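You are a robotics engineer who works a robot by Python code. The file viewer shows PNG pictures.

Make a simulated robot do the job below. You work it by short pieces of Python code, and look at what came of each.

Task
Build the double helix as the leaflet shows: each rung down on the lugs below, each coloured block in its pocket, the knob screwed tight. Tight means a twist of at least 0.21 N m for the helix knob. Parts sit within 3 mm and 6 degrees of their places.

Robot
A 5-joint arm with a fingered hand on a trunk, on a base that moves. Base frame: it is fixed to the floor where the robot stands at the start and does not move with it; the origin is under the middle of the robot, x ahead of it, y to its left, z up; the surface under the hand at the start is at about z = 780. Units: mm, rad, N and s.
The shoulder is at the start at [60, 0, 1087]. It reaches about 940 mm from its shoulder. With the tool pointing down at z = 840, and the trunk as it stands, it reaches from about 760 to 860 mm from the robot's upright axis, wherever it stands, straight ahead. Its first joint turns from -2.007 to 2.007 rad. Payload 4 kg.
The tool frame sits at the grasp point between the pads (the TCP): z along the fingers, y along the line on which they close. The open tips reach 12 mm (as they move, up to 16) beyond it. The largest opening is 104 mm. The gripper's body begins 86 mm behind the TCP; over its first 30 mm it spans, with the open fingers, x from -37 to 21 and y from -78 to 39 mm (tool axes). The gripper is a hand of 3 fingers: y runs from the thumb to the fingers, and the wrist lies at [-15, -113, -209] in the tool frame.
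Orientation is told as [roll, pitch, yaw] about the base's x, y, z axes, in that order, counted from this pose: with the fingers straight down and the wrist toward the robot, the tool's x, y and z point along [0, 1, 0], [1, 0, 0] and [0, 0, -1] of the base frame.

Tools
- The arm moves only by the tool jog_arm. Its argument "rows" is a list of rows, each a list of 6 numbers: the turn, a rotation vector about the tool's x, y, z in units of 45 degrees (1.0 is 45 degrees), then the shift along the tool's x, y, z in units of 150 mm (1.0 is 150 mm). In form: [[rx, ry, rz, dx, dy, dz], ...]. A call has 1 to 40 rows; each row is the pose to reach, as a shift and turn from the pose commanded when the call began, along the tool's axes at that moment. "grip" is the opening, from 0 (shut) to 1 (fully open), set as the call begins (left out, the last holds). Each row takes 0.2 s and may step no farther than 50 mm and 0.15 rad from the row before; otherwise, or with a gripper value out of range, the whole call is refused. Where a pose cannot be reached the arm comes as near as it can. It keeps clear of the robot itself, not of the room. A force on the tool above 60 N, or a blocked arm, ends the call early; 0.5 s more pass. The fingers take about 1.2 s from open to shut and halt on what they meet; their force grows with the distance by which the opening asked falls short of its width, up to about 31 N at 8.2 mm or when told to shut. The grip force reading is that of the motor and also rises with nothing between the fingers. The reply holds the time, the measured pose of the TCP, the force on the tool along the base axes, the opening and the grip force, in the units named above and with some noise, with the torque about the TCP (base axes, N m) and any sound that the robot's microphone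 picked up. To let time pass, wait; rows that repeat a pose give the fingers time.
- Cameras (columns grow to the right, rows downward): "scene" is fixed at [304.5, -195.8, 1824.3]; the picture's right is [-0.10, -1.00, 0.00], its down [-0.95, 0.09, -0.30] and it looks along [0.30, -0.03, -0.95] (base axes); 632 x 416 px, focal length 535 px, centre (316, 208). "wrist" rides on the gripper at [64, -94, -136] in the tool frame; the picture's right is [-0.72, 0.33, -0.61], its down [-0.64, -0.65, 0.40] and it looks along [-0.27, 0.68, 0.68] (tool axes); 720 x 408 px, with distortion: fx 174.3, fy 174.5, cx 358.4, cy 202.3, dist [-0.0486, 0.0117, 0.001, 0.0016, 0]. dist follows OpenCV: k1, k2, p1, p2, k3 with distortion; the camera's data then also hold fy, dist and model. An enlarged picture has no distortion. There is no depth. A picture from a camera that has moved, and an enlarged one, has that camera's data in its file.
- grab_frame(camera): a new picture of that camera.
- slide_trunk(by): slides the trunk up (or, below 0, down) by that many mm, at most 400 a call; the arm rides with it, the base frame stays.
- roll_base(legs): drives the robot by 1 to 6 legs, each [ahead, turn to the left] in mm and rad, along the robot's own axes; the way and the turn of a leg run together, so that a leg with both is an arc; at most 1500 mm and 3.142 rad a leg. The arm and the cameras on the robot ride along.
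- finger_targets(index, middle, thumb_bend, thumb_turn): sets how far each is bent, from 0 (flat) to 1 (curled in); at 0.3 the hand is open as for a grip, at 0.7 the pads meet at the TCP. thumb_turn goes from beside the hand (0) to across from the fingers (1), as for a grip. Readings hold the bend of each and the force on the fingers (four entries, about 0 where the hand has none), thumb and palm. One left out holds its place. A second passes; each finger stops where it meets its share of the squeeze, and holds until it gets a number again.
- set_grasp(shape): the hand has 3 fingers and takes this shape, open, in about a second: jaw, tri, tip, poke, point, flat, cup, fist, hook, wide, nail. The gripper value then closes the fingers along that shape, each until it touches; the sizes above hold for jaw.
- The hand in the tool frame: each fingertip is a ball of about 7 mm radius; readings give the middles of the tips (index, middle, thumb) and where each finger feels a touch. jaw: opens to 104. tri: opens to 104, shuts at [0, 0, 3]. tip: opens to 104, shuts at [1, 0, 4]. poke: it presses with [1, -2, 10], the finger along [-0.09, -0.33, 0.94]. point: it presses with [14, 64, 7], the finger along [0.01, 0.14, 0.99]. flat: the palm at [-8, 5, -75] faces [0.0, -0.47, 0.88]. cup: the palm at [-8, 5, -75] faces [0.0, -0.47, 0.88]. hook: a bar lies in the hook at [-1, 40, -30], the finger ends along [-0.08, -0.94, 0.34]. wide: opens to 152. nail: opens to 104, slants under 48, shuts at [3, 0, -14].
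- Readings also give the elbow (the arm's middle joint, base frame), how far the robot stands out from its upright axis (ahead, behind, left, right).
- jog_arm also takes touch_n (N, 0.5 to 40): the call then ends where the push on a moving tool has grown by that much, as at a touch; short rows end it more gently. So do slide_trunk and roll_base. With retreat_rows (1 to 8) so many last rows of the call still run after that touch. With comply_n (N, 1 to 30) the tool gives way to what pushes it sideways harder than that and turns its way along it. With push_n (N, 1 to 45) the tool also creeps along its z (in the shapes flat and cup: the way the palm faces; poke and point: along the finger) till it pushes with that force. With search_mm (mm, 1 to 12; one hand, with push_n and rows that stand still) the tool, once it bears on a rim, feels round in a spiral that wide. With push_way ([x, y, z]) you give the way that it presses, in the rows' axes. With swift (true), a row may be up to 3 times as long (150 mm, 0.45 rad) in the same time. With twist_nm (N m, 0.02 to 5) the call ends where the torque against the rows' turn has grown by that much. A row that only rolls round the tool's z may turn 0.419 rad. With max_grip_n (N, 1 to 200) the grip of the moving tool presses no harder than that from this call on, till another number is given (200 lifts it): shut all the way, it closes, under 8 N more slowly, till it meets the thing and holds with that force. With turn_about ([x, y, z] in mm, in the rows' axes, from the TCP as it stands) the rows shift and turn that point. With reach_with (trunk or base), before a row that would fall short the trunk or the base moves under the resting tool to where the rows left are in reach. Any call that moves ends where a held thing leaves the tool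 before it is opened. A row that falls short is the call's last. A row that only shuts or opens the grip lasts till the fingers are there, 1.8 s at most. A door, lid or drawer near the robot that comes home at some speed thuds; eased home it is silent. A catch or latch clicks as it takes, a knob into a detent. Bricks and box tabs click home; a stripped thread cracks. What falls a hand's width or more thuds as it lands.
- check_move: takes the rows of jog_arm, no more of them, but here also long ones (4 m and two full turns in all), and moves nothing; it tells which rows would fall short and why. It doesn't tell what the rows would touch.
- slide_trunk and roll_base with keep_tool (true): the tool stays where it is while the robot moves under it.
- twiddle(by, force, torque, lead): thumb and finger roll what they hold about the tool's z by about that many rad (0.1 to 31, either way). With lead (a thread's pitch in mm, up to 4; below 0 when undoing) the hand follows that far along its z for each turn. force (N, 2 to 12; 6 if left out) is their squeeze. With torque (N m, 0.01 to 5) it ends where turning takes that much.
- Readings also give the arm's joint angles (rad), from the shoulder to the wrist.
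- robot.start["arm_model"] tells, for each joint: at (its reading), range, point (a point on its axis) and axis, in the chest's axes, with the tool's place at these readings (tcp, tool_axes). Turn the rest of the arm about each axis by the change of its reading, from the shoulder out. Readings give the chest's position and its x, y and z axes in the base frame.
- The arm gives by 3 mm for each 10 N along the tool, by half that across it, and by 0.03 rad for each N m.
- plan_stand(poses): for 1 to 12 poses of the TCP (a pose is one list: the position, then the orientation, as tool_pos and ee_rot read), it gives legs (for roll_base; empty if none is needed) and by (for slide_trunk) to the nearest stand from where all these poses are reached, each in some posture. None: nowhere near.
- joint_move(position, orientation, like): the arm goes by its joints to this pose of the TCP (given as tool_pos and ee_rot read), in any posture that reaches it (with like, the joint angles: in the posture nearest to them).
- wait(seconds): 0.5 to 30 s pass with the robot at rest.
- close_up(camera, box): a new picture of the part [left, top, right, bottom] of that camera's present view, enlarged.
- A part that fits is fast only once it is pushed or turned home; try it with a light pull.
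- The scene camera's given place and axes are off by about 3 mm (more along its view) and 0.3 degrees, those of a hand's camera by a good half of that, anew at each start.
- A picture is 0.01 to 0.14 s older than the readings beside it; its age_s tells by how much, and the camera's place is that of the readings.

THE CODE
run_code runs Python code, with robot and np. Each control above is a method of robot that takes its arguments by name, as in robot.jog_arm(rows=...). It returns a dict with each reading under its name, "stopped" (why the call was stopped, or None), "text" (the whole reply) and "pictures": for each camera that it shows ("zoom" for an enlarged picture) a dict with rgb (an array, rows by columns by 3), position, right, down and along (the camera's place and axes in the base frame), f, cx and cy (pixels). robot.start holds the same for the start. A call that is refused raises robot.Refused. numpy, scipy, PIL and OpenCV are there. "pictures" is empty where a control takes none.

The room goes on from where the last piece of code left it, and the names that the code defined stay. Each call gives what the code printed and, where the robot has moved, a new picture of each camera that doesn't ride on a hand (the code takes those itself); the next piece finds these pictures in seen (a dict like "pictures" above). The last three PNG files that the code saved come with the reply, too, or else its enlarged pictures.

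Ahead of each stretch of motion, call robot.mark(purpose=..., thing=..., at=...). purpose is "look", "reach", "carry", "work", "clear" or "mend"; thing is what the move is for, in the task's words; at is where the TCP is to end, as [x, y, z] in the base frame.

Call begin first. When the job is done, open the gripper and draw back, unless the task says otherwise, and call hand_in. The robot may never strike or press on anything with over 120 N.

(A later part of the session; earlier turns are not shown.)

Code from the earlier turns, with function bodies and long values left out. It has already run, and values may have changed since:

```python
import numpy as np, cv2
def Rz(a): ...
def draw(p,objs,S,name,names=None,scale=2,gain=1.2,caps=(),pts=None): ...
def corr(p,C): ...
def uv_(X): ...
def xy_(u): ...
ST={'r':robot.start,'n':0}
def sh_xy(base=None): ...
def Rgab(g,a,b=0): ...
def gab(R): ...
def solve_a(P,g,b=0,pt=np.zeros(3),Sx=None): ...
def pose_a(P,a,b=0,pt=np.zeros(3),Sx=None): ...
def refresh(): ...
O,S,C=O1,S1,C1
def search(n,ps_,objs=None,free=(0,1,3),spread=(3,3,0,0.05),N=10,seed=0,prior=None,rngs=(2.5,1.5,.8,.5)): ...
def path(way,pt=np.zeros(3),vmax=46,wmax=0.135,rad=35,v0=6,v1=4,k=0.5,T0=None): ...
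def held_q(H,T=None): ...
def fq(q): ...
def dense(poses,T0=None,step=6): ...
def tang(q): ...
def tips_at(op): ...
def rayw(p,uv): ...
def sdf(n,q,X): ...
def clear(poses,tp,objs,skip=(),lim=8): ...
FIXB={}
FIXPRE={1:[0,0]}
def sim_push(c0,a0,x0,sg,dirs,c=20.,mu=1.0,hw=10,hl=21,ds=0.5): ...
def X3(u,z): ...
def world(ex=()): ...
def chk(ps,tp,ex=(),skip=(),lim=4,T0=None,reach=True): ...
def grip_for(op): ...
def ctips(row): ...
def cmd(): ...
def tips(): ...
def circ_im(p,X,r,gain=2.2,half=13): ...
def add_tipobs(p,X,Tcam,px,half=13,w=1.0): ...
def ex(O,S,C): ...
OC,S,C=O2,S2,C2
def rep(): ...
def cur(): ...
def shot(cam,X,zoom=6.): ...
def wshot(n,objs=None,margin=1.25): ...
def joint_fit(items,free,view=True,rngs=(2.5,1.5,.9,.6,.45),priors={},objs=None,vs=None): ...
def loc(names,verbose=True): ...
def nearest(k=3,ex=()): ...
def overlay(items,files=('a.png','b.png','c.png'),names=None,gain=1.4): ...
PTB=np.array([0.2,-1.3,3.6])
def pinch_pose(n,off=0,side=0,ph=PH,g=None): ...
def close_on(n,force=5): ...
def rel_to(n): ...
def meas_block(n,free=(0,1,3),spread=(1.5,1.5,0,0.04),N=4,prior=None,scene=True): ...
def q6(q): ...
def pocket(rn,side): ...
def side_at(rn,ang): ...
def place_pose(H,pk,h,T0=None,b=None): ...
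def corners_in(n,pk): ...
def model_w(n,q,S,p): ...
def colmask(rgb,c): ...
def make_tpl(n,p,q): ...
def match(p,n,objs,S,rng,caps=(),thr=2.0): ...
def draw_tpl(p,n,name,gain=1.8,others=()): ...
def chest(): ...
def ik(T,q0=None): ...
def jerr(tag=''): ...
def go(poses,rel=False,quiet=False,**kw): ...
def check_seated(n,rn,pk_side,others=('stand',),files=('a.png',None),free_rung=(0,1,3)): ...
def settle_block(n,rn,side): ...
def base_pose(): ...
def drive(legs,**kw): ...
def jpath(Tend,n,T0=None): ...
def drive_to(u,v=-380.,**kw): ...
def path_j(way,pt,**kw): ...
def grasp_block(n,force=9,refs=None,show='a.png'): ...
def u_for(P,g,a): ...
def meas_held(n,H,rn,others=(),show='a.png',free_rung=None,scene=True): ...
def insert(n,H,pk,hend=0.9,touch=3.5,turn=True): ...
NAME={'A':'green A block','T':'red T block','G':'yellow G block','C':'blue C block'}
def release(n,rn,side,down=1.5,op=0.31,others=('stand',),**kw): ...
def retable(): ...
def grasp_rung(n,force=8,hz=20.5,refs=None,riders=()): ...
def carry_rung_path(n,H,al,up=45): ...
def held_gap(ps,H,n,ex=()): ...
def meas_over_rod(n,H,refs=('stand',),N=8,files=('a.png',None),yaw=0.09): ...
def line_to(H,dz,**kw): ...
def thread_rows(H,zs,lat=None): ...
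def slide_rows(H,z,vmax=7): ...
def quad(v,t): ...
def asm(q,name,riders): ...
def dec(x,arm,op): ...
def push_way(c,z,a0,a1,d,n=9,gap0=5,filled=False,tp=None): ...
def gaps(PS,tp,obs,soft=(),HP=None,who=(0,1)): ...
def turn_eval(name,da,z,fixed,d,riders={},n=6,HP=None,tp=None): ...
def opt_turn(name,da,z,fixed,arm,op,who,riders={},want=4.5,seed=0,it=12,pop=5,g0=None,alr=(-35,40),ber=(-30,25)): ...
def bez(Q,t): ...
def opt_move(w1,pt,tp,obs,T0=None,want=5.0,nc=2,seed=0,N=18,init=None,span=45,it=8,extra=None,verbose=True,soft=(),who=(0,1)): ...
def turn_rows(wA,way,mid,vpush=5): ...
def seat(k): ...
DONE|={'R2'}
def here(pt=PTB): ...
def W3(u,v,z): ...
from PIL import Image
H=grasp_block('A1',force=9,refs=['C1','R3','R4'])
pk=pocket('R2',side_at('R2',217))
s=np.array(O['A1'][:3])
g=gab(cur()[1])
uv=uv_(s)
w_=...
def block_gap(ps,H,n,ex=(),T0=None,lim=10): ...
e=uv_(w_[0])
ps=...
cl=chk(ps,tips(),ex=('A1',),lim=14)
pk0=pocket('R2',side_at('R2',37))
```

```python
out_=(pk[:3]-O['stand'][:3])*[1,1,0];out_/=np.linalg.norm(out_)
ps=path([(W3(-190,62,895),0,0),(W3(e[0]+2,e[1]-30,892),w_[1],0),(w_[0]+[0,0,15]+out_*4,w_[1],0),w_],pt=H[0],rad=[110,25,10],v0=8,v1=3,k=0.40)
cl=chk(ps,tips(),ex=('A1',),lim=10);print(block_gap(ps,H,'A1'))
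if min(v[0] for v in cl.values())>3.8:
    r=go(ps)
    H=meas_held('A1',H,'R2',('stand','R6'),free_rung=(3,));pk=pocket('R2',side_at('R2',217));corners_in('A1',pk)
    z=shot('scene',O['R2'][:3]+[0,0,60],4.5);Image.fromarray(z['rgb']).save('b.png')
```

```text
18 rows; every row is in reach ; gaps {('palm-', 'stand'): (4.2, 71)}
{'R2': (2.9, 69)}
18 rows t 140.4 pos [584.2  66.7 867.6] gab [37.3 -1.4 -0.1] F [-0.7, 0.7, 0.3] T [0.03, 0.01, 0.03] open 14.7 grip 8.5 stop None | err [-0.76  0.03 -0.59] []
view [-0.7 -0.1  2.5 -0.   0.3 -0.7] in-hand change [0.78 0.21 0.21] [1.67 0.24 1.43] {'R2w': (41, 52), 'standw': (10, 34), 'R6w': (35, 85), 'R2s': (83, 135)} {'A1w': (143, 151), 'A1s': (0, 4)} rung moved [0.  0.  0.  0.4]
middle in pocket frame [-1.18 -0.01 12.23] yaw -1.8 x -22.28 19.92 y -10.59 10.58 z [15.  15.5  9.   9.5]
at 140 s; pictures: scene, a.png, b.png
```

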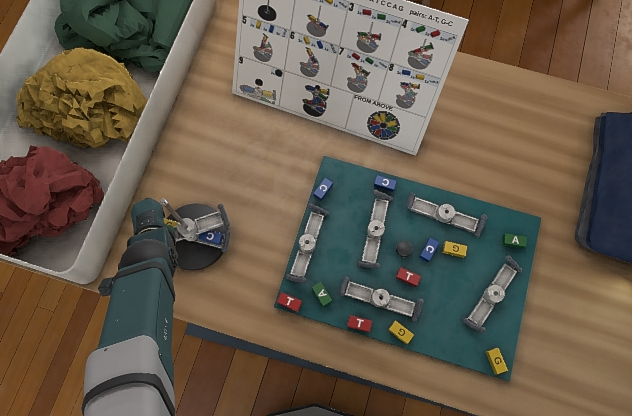

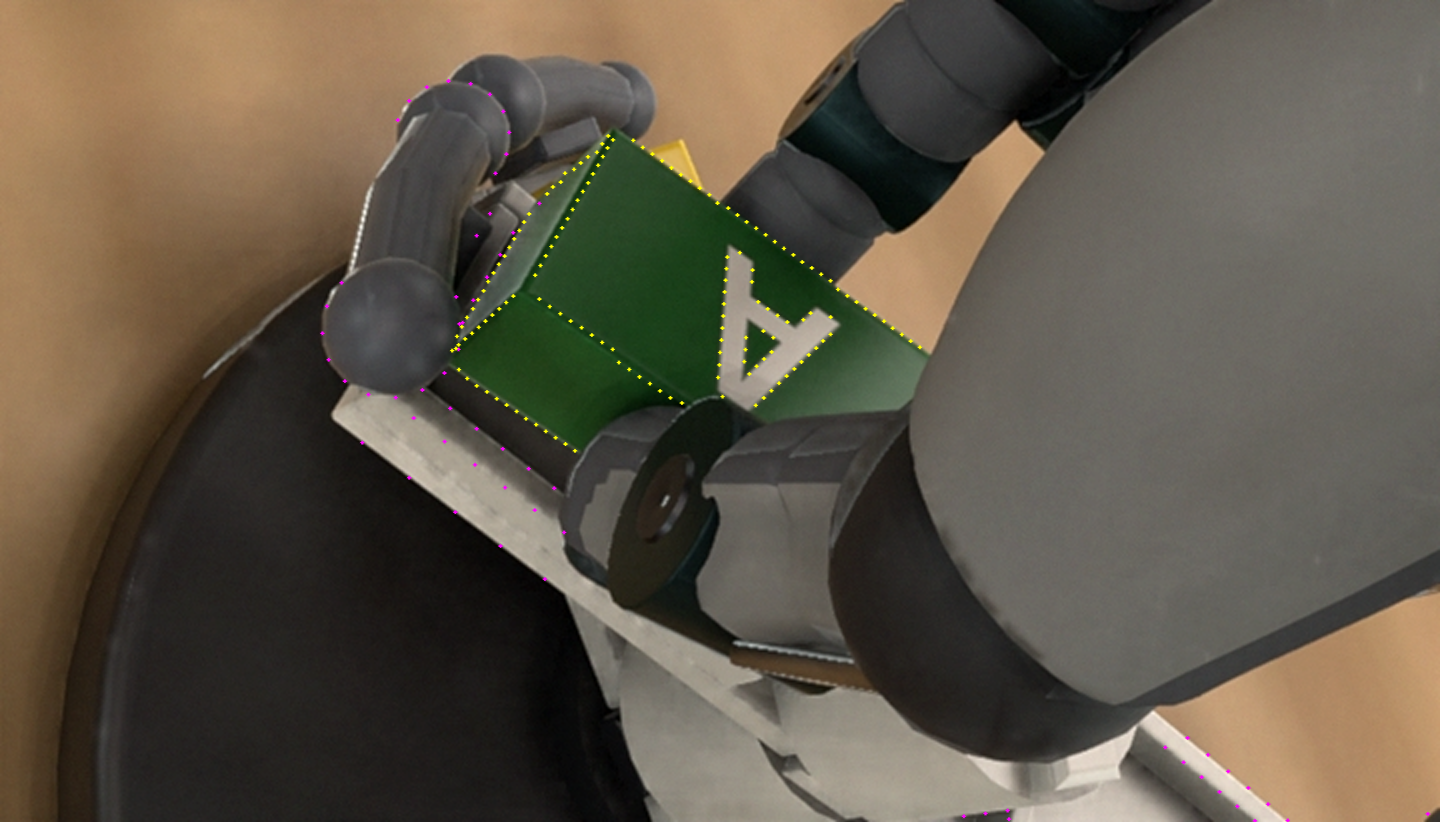

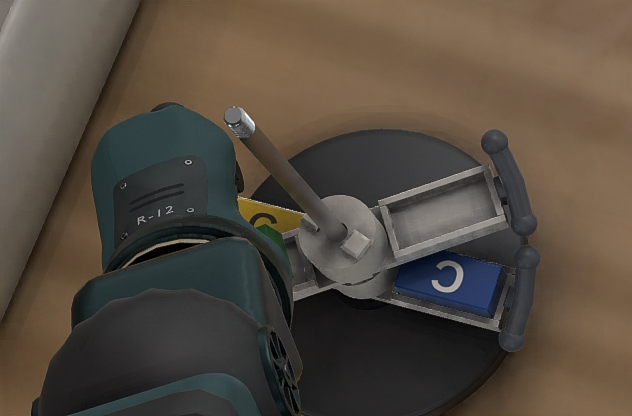

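```python
r=insert('A1',H,pk)
H=meas_held('A1',H,'R2',('stand','R6'),free_rung=(3,));pk=pocket('R2',side_at('R2',217));_=corners_in('A1',pk)
```

```text
7 rows t 142.1 pos [584.1  65.1 859.7] gab [38.9 -2.6  0.1] F [1.3, -1.2, 0.8] T [0.01, 0.0, -0.03] open 14.7 grip 9.0 stop None | err [ 0.14 -0.25 -0.61] []
view [ 0.5 -0.4  2.   0.1 -0.  -0.2] in-hand change [-0.49  0.1   0.23] [ 0.44 -0.81  0.29] {'R2w': (32, 43), 'standw': (16, 35), 'R6w': (33, 84), 'R2s': (63, 132)} {'A1w': (139, 148)} rung moved [0.   0.   0.   1.56]
middle in pocket frame [0.79 1.6  3.29] yaw -1.9 x -20.24 21.81 y -9.0 12.2 z [ 6.6  7.3 -0.7 -0. ]
at 142 s; pictures: scene, a.png
```

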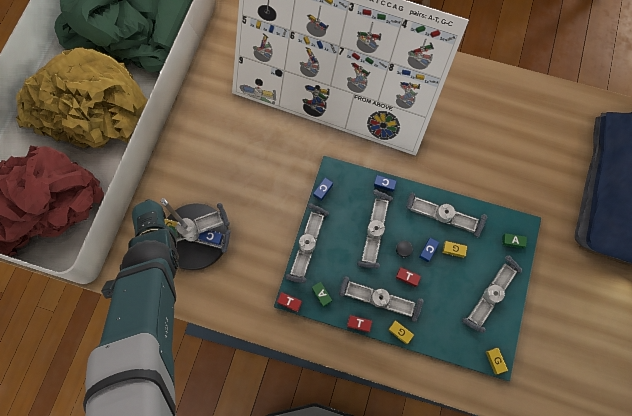

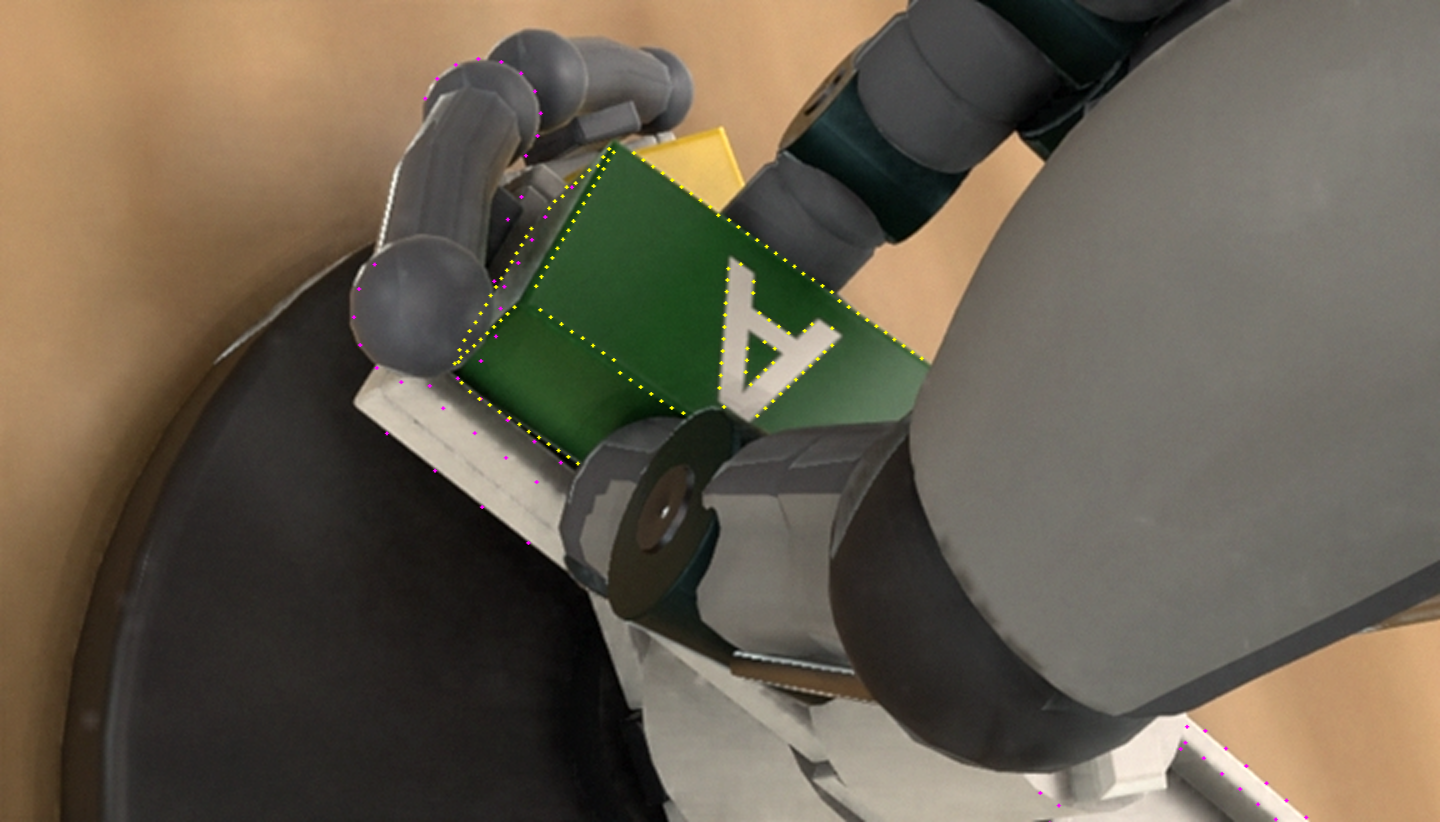

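```python
refresh()
psn=shot('scene',O['R2'][:3],6);pw=shot('wrist',O['A1'][:3]+[0,0,0],3.6);pw2=shot('wrist',O['R2'][:3]+Rz(O['R2'][3])@[40,0,0],4)
for n_ in('R6','R2'):
    q,e=search(n_,[psn],free=(0,1,3),spread=(.5,.5,0,.04),N=6);print(n_,'scene only',fq(q-O[n_]),'angle %.1f'%tang(q),e);O[n_]=q
O['C4']=pocket('R6',side_at('R6',2));O['G1']=pocket('R6',side_at('R6',182))
o,v,st=joint_fit([(pw,['R2','R6','G1']),(pw2,['R2','R6','C4']),(wshot('stand'),['stand'])],{},rngs=(2,1.2,.7,.45));print(v,st);C['v%d'%ST['n']]=v
O['A1']=held_q(H);pk=pocket('R2',side_at('R2',217));_=corners_in('A1',pk)
overlay([pw,psn,pw2],names=['R2','R6','A1'],gain=1.6)
```

```text
R6 scene only [-0.07  0.04  0.   -0.21] angle -177.7 (51, 82, 0.061)
R2 scene only [ 0.36  0.53  0.   -0.48] angle 38.6 (114, 143, 0.076)
[ 1.49  0.8  -0.65  0.9   0.21 -0.09] {'R2w': (67, 100), 'R6w': (19, 54), 'G1w': (8, 8), 'C4w': (9, 41), 'standw': (11, 32)}
middle in pocket frame [1.25 1.26 3.22] yaw -1.5 x -19.73 22.23 y -9.22 11.74 z [ 6.5  7.2 -0.8 -0. ]
at 142 s; pictures: a.png, b.png, c.png
```

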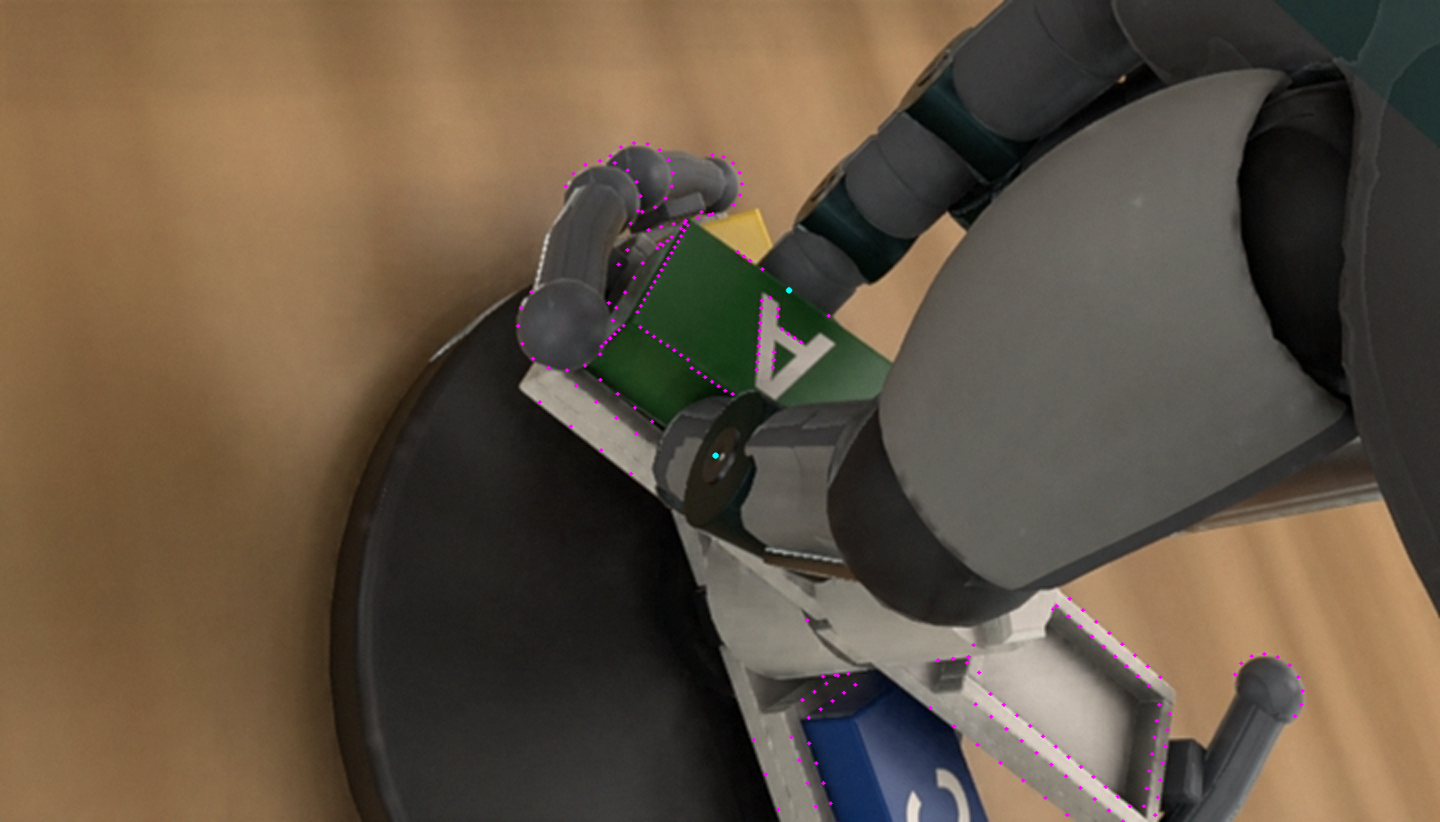

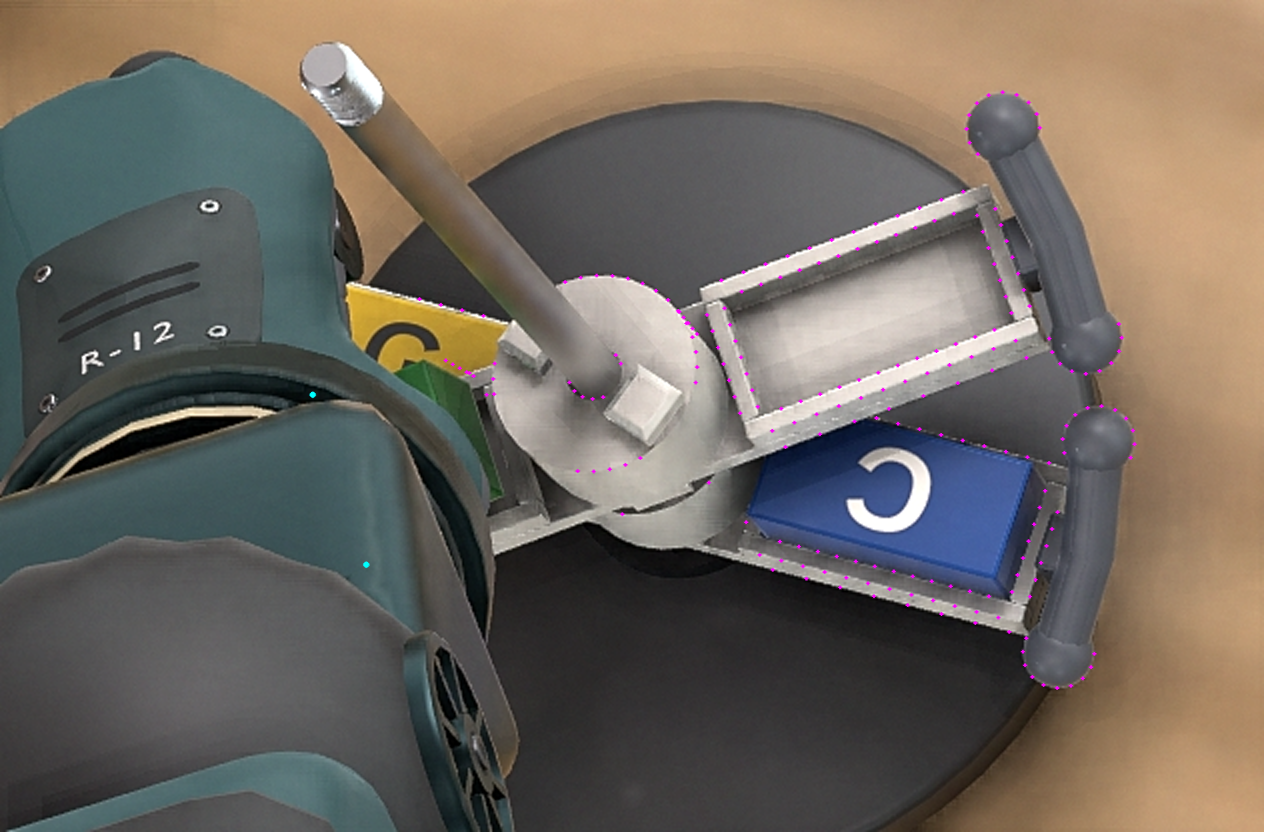

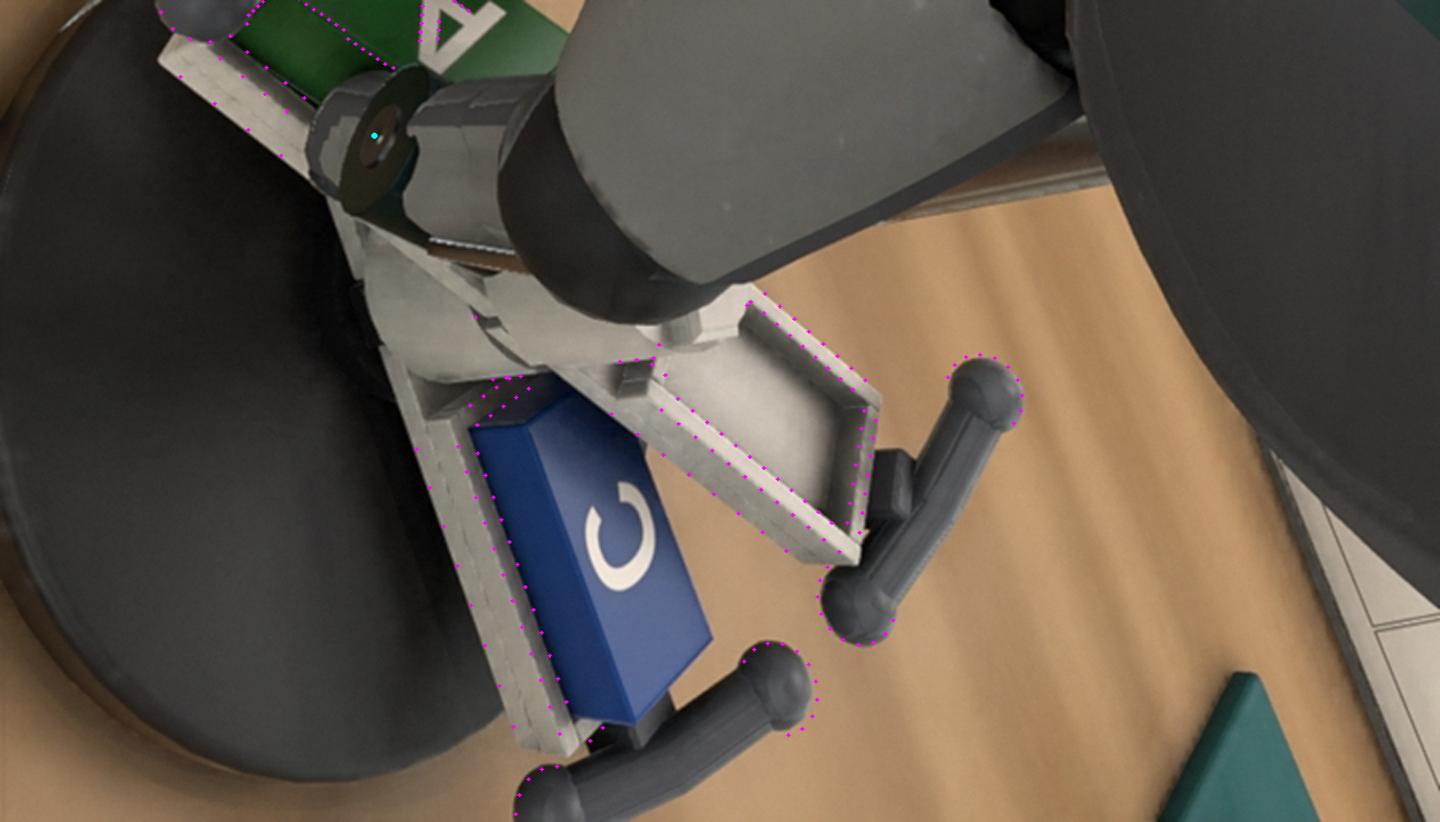

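```python
release('A1','R2',side_at('R2',217),down=1.0,others=('stand','R6'),files=('a.png','b.png'))
```

```text
3 rows t 143.2 pos [584.   65.3 859.2] gab [39.  -2.5  0. ] F [0.3, -0.6, -0.1] T [-0.01, -0.01, 0.02] open 30.7 grip 0.0 stop None | err [0.05 0.05 1.55] ['mean force: [0.12, -0.28, 0.58]']
R2 moved [ 0.02 -0.27  0.   -0.1 ] angle 38.5 {'R2w': (49, 56), 'standw': (10, 33), 'R6w': (34, 87), 'R2s': (127, 140)} {'A1w': (31, 33), 'A1s': (3, 6)}
middle in pocket frame [ 0.48  0.03 -0.16] yaw -0.2 x -20.55 21.51 y -10.04 10.09 z [-0.7 -0.  -0.3  0.4]
at 143 s; pictures: scene, a.png, b.png
```

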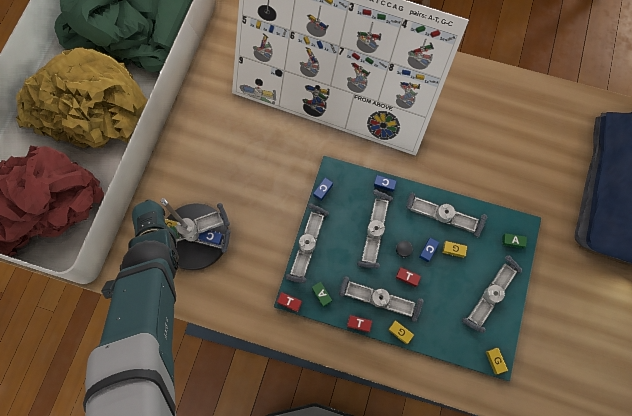

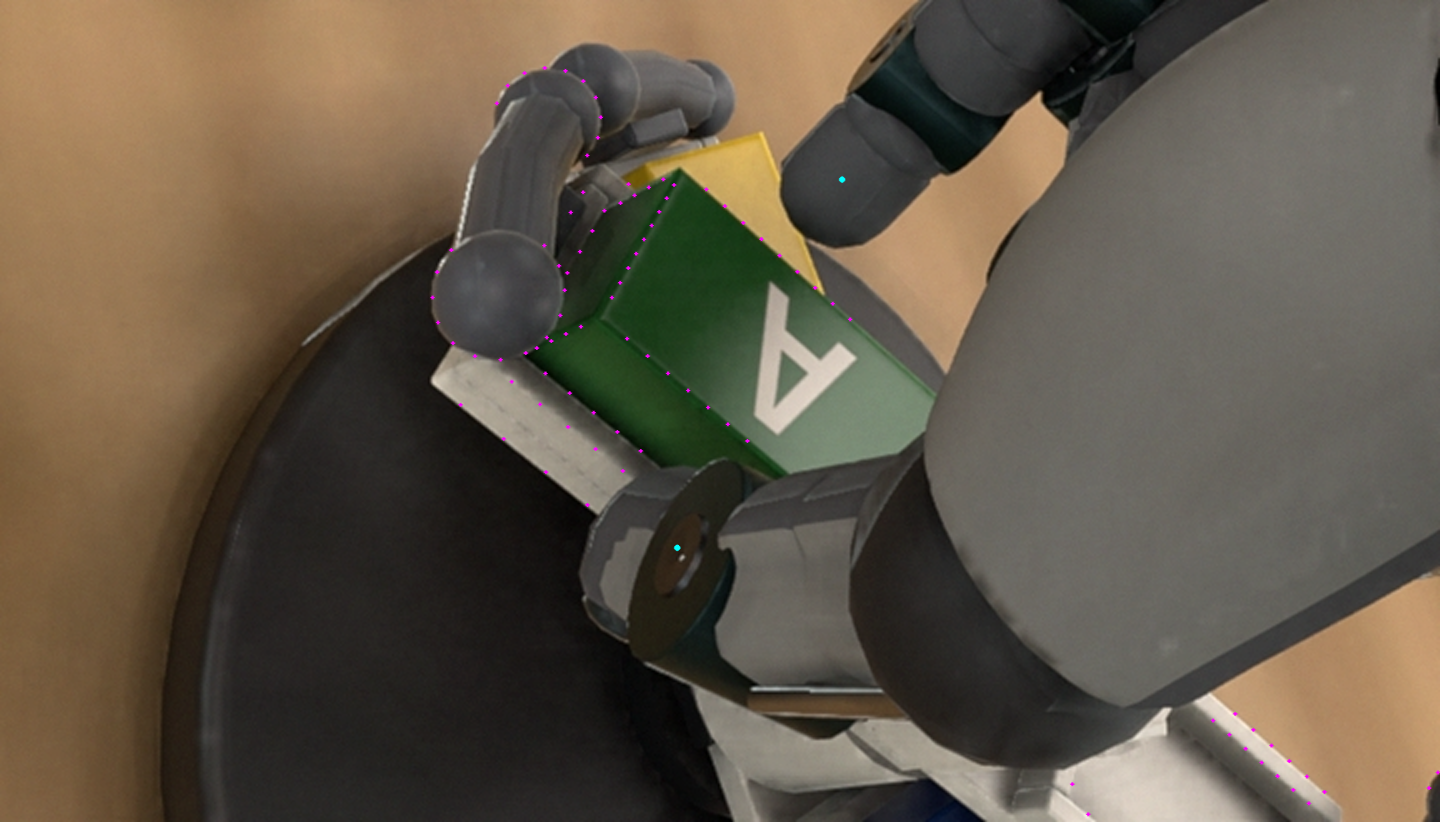

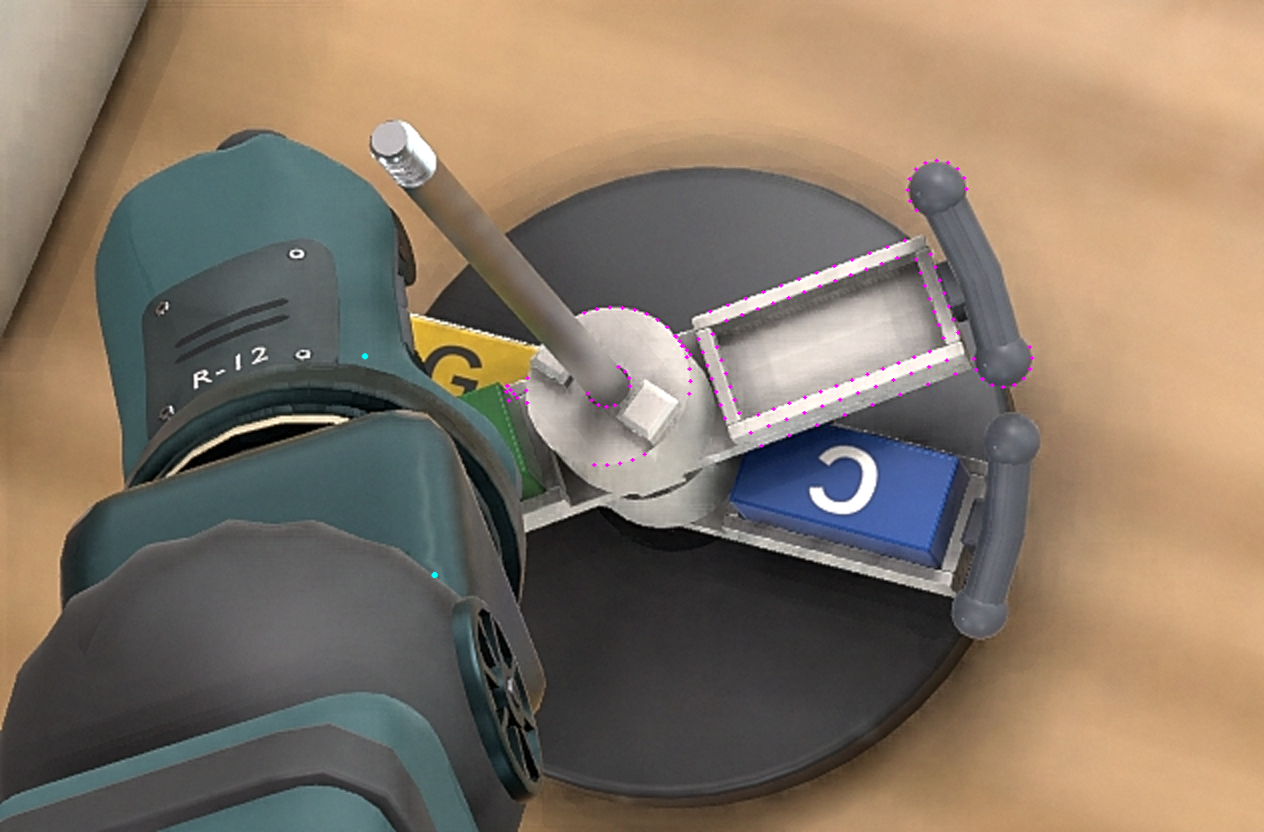

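```python
settle_block('A1','R2',side_at('R2',217));DONE|={'A1'};FIXB[(2,1)]='A1';FIXPRE[2]=[0,0]
P,a,g=pinch_pose('T1',g=-7);print(a,g);h=here();g0=gab(cur()[1])
ps=path([(W3(h[0]-2,h[1]-3,h[2]+36),g0[1]-1,0),(W3(-235,60,900),-3,0),(W3(60,150,895),a,0),(P+[0,0,70],a,0),(P,a,0)],pt=PTB,rad=[18,60,100,50],v0=5,v1=3.5,k=0.42)
cl=chk(ps,tips(),lim=7)
```

```text
-1.6603343337184657 -7.251560919859514
21 rows; every row is in reach ; gaps {('th3', 'A1'): (5.7, 0), ('palm-', 'stand'): (6.7, 0), ('th3', 'T1'): (5.2, 91), ('ix2', 'C3'): (4.2, 92), ('ix2', 'knob'): (4.9, 92), ('ix3', 'C3'): (5.7, 92), ('ix3', 'knob'): (6.4, 92)}
at 143 s; pictures: scene
```

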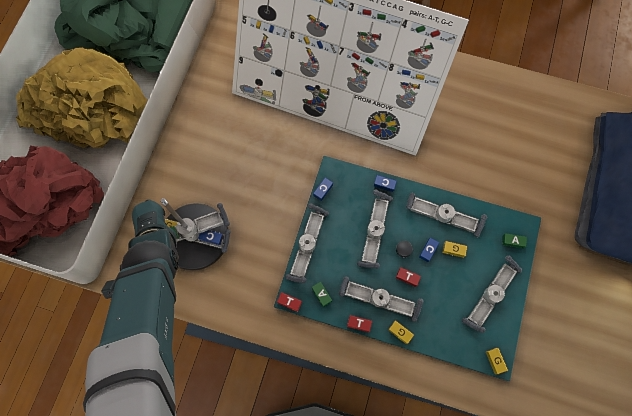

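```python
robot.mark(purpose='reach',thing=NAME['T'],at=list(map(float,ps[-1][0])))
r=go(ps)
def at_block(n,refs=None,show='a.png'):
    loc(refs or nearest(4,ex=(n,)));pp=meas_block(n);d=rel_to(n);print('pinch in block frame',d)
    T=cur()
    if show: draw(corr(pp[0],C),O,S,show,names=[n],caps=pp[0]['caps'],pts=T[0]+tips()@T[1].T,gain=1.4)
    return d
d_=at_block('T1',refs=['R3','R5','C3','R4'])
z=shot('scene',O['R2'][:3],6);Image.fromarray(z['rgb']).save('b.png')
```

```text
21 rows t 147.8 pos [ 469.3 -387.6  805.6] gab [-7.3 -1.7  0.1] F [0.5, 0.8, 0.6] T [0.0, -0.01, -0.04] open 30.7 grip 0.1 stop None | err [-1.72  1.02  0.66] []
view [-1.35  0.32  0.32  0.69  0.36 -0.21] tool shift [ 0.68  0.19 -0.08] {'R3w': (171, 185), 'R5w': (218, 242), 'R4w': (101, 124)}
T1 moved [-0.15 -0.1   0.   -0.51] angle -7.8 (49, 71, 0.084)
pinch in block frame [-0.57 -0.26 12.71]
at 148 s; pictures: scene, a.png, b.png
```

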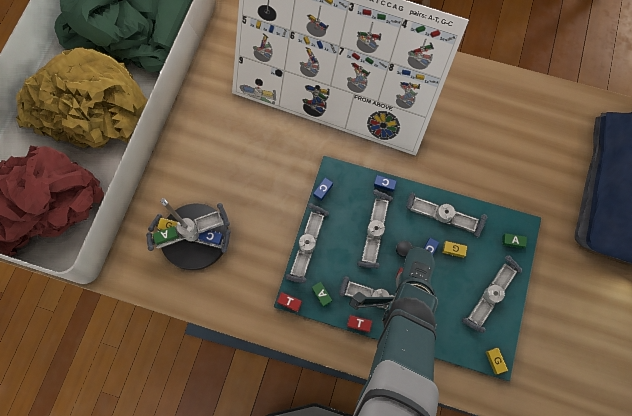

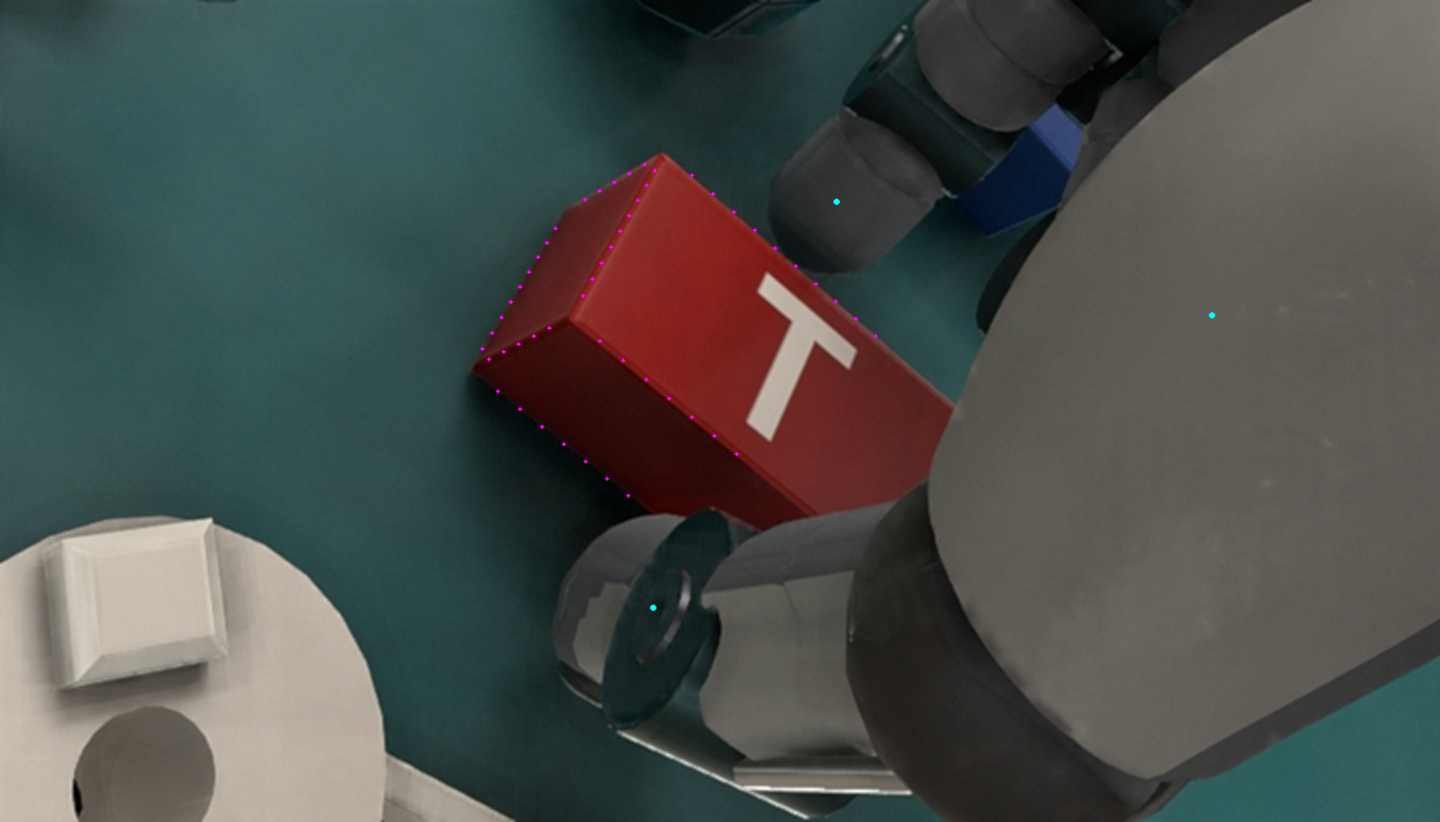

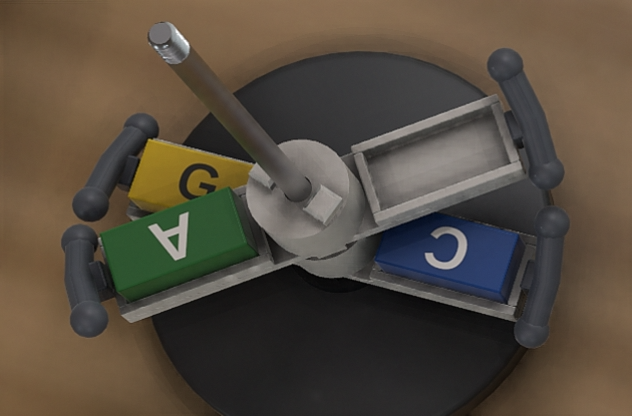

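```python
H=grasp_block('T1',force=9,refs=['R3','R5','R4'])
pk=pocket('R2',side_at('R2',38))
def at_u(u): return xy_([u,uv_(sh_xy())[1]])
for u in(200,230,260,290):
    Sx=at_u(u);out=[]
    for n_,X,g_ in(('pocket',pk[:3]+[0,0,14],38.5),('T3',O['T3'][:3]+[0,0,12],3),('A2',O['A2'][:3]+[0,0,12],7),('G2',O['G2'][:3]+[0,0,12],3)):
        a_=solve_a(X,g_,0,PTB,Sx);T_=pose_a(X,a_,0,PTB,Sx)
        cl=clear([T_],tips_at(30),world((n_,'T1')),lim=6);out.append((n_,round(a_,1),{k[0]+'/'+k[1]:v[0] for k,v in cl.items() if k[1]!='R2'}))
    print(u,out)
```

```text
1 rows t 148.9 pos [ 469.2 -387.5  805.7] gab [-7.3 -1.7  0.1] F [0.8, -0.7, 0.3] T [-0.03, 0.02, 0.03] open 15.6 grip 9.1 stop None | err [-0.77 -0.09  0.19] ['mean force: [0.01, 0.01, 0.18]']
view [-1.35  0.36  0.3   0.75  0.35 -0.18] tool shift [ 0.73  0.19 -0.06] {'R3w': (168, 184), 'R5w': (223, 244), 'R4w': (105, 124)}
T1 moved [-1.85  1.19  0.   -0.19] angle -8.0 (39, 63, 0.104)
pinch in block frame [-0.81 -1.01 12.78] tilt [ 0.67 -0.35] {'T1w': (41, 45), 'T1s': (13, 15)} template (143, 27) tips [ 1.08 12.04  3.99] [  0.07 -18.13   2.99]
200 [('pocket', -2.2, {}), ('T3', 4.0, {'md1/R5': 1.6, 'ix2/R5': 5.6, 'md2/R5': 3.1}), ('A2', -15.4, {'th3/R7': -1.7, 'th2/R7': -4.2}), ('G2', -6.2, {})]
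230 [('pocket', -0.8, {}), ('T3', 6.5, {'md1/R5': 0.8, 'ix2/R5': 5.5, 'ix1/R5': 5.2, 'md2/R5': 2.3}), ('A2', -13.6, {'th3/R7': -1.2, 'th2/R7': -3.7}), ('G2', -4.3, {})]
260 [('pocket', 0.5, {}), ('T3', 9.0, {'md1/R5': 0.1, 'ix2/R5': 4.6, 'ix1/R5': 4.2, 'md2/R5': 1.6}), ('A2', -11.7, {'th3/R7': -0.7, 'th2/R7': -3.2}), ('G2', -2.5, {})]
290 [('pocket', 1.7, {}), ('T3', 11.5, {'md1/R5': -0.5, 'ix2/R5': 3.7, 'ix1/R5': 3.3, 'md2/R5': 1.0}), ('A2', -9.9, {'th3/R7': -0.1, 'th2/R7': -2.6}), ('G2', -0.6, {})]
at 149 s; pictures: scene, a.png
```

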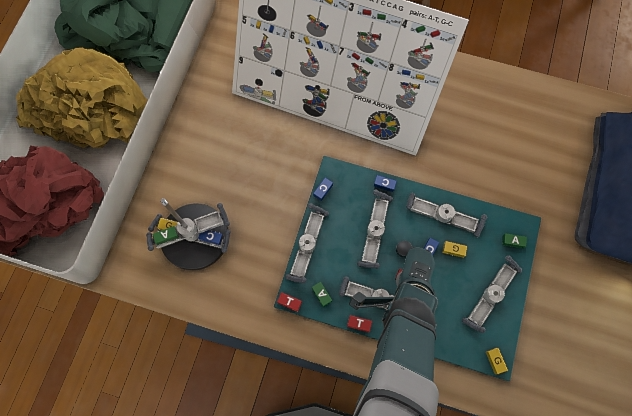

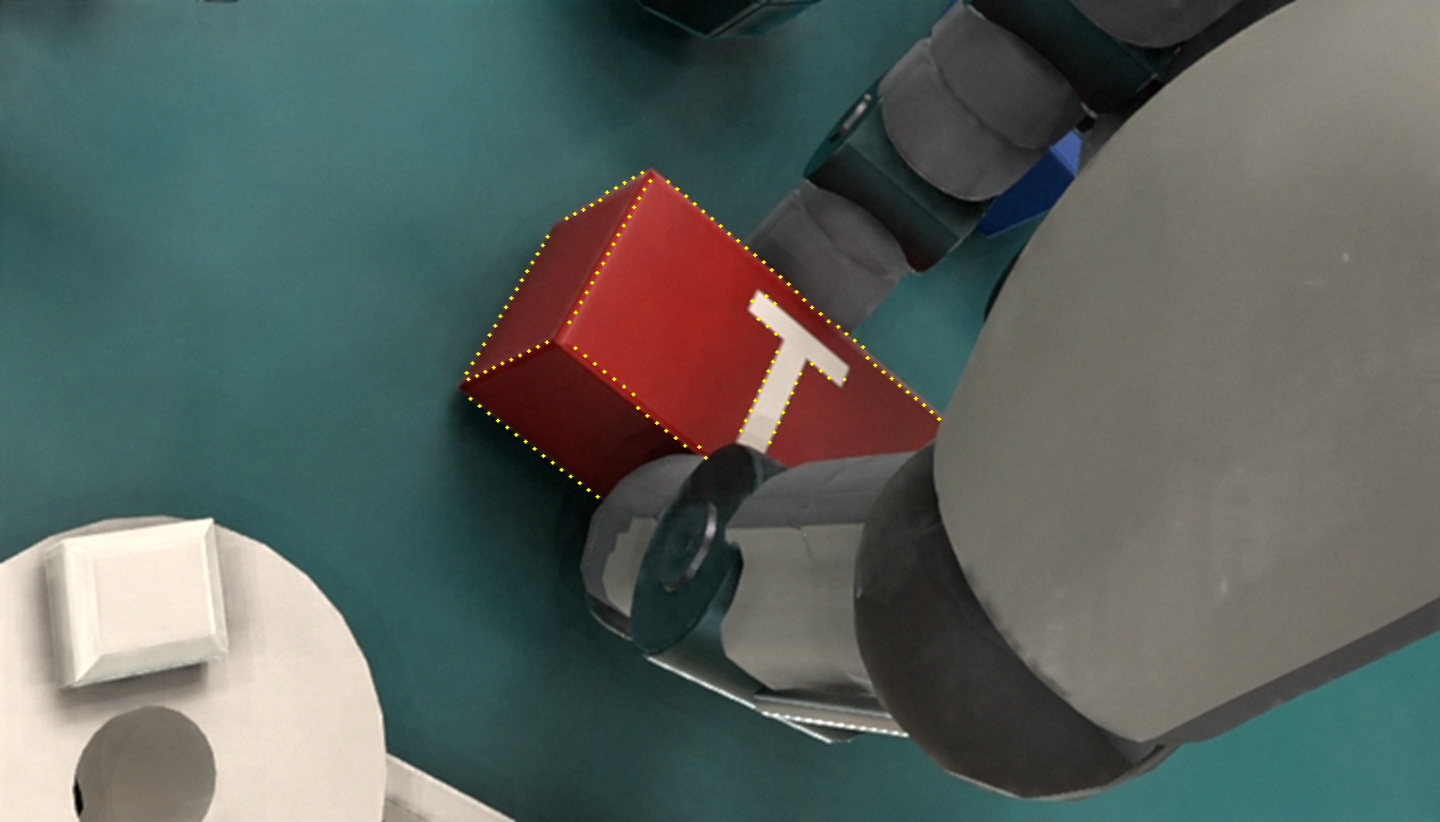

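```python
s=np.array(O['T1'][:3]);g=gab(cur()[1]);uv=uv_(s)
robot.mark(purpose='carry',thing=NAME['T'],at=list(map(float,pk[:3]+[0,0,15])))
ps=path([(s+[0,0,55],g[1],0),(W3(uv[0]-130,uv[1]-5,868),g[1]+1,0)],pt=H[0],rad=35,v0=5,v1=10)
cl=chk(ps,tips(),ex=('T1',),lim=6);print(block_gap(ps,H,'T1'))
if not cl or min(v[0] for v in cl.values())>3:
    r=go(ps);r=drive_to(260)
    refresh();O['T1']=held_q(H);_=loc(['R3','R5','R4'])
    w_,qb,gh=place_pose(H,pk,6.1+4.5,b=0);print(w_,fq(qb),gh)
    e=uv_(w_[0]);out_=(pk[:3]-O['stand'][:3])*[1,1,0];out_/=np.linalg.norm(out_)
    ps=path([(W3(e[0]+70,e[1]+10,900),w_[1],0),(w_[0]+[0,0,32]+out_*2,w_[1],0),w_],pt=H[0],rad=[60,22],v0=8,v1=3,k=0.40)
    cl=chk(ps,tips(),ex=('T1',),lim=12);print(block_gap(ps,H,'T1'))
    Image.new('RGB',(8,8)).save('a.png')
```

```text
8 rows; every row is in reach ; gaps {}
{}
8 rows t 151.0 pos [ 515.1 -263.   882.4] gab [ 4.3 -0.6  0.2] F [-0.4, 0.5, 0.6] T [-0.02, -0.01, -0.01] open 14.1 grip 8.6 stop None | err [ 0.35  1.04 -1.17] []
t 152.7 pos [ 448.2 -421.7  881.6] gab [ 3.5 -0.7  0.2] F [0.5, -0.5, 0.4] T [0.0, -0.01, -0.04] open 14.3 grip 9.4 stop None 
 base [ 315.18 -377.82] heading 88.9 odo [-124.4, -290.8, 1.157] shoulder [ 256.88 -377.45] tool [215.2  196.58] j [1.508, 0.578, 0.0, 1.908, 0.0, 0.014, -0.021] chest z 1086.6 []
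view [ 0.86  0.18 -0.97  0.16 -0.53  0.04] tool shift [ 0.05 -0.48 -0.05] {'R3w': (202, 220), 'R5w': (236, 244), 'R4w': (146, 165)}
(array([605.38, -17.  , 850.82]), 0.08589007014648599, 0) [605.38 -17.   850.82 -74.21   2.43   0.56] 38.816627860563344
17 rows; every row is in reach ; gaps {('ix3', 'R2'): (11.8, 68)}
{'R2': (4.4, 66)}
at 153 s; pictures: scene, a.png
```

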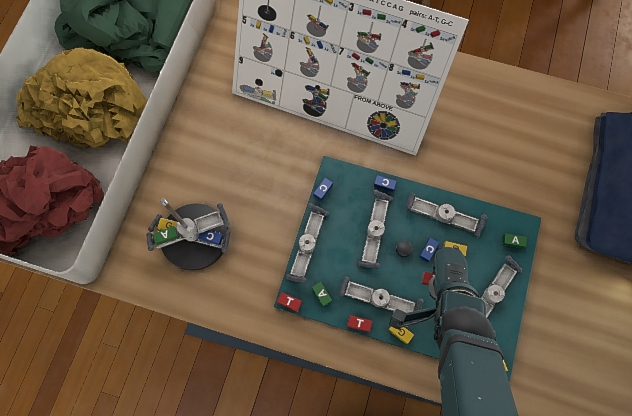

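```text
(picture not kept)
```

```python
r=go(ps)
H=meas_held('T1',H,'R2',('stand','R6','A1'),free_rung=(3,));pk=pocket('R2',side_at('R2',38));_=corners_in('T1',pk)
```

```text
17 rows t 156.6 pos [607.9 -16.8 867.3] gab [39.  -0.1 -0.1] F [0.3, 0.5, -0.2] T [0.01, -0.01, 0.05] open 14.3 grip 8.8 stop None | err [-0.4  -0.68  0.21] []
view [-0.7 -1.4  0.4  0.1  0.5 -0.8] in-hand change [0.14 0.04 0.41] [0.94 0.12 0.29] {'R2w': (64, 75), 'standw': (39, 60), 'R6w': (32, 76), 'A1w': (46, 53), 'R2s': (23, 36)} {'T1w': (117, 141)} rung moved [ 0.    0.    0.   -0.05]
middle in pocket frame [ 0.03  0.   10.74] yaw -0.1 x -20.97 21.03 y -10.05 10.05 z [ 9.8 10.  11.5 11.7]
at 157 s; pictures: scene, a.png
```

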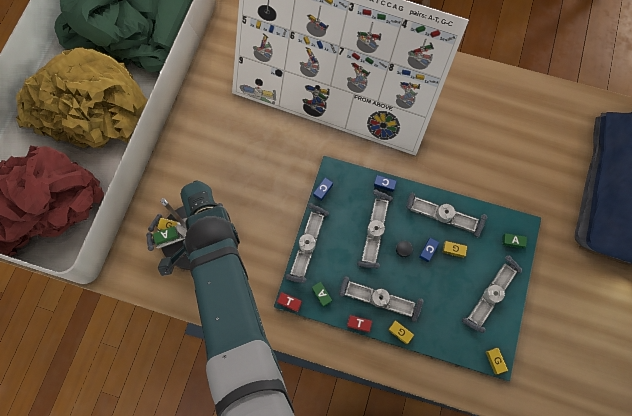

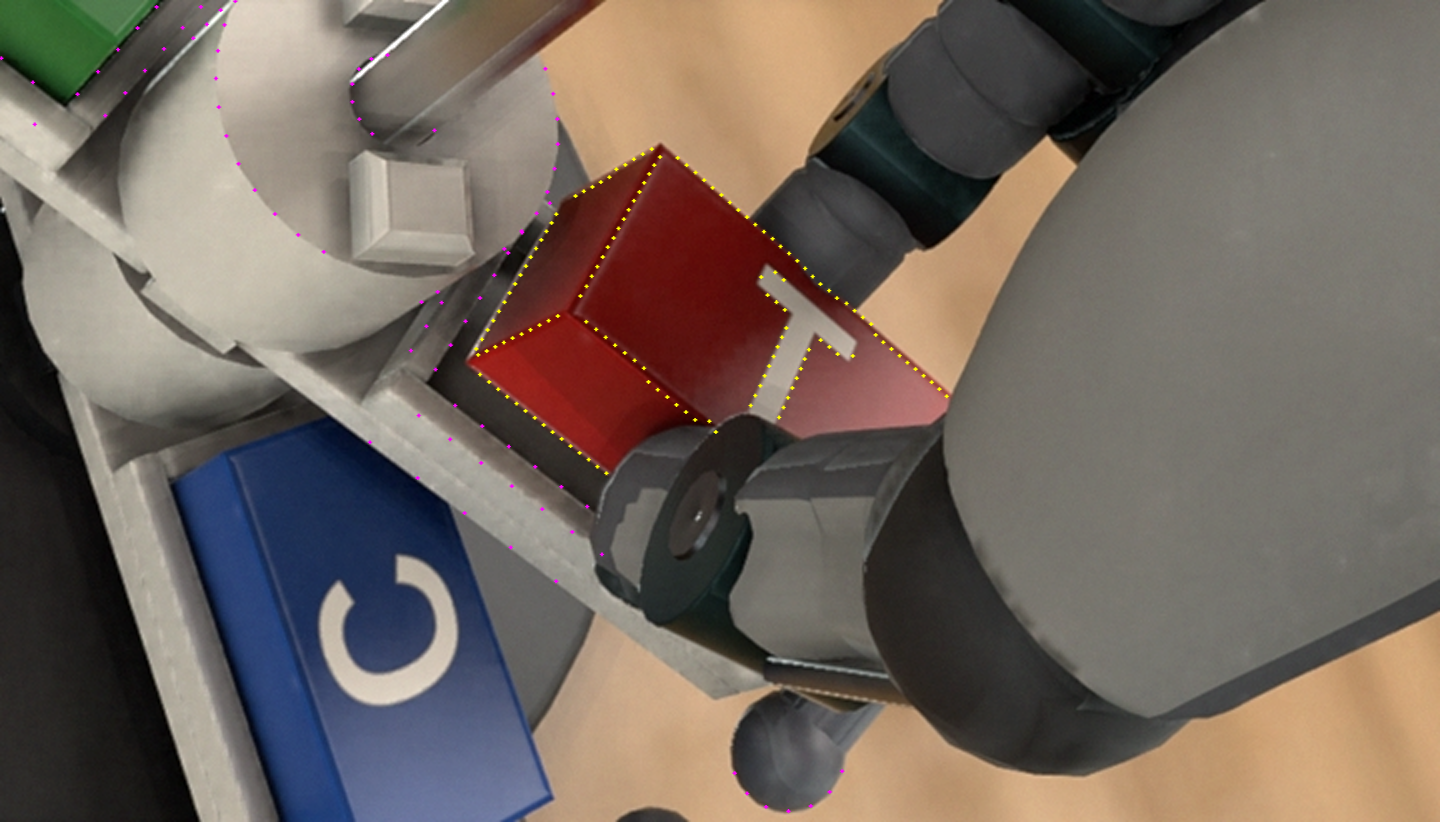

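```python
r=insert('T1',H,pk)
H=meas_held('T1',H,'R2',('stand','R6','A1'),free_rung=(3,));pk=pocket('R2',side_at('R2',38));_=corners_in('T1',pk)
```

```text
6 rows t 158.1 pos [606.7 -16.2 858.9] gab [39.  -0.1 -0.1] F [-0.4, -0.1, 1.5] T [0.0, 0.0, -0.01] open 14.5 grip 9.3 stop None | err [-1.59  0.32  0.41] []
view [-1.7 -1.5  0.4  1.  -0.1 -0.1] in-hand change [-0.02  0.84 -0.04] [0.38 1.95 0.91] {'R2w': (43, 52), 'standw': (42, 57), 'R6w': (37, 77), 'A1w': (39, 55), 'R2s': (18, 41)} {'T1w': (122, 138)} rung moved [ 0.    0.    0.   -0.13]
middle in pocket frame [-0.25  0.66  3.01] yaw -0.9 x -21.34 20.83 y -9.67 10.99 z [1.3 1.6 4.4 4.7]
at 158 s; pictures: scene, a.png
```

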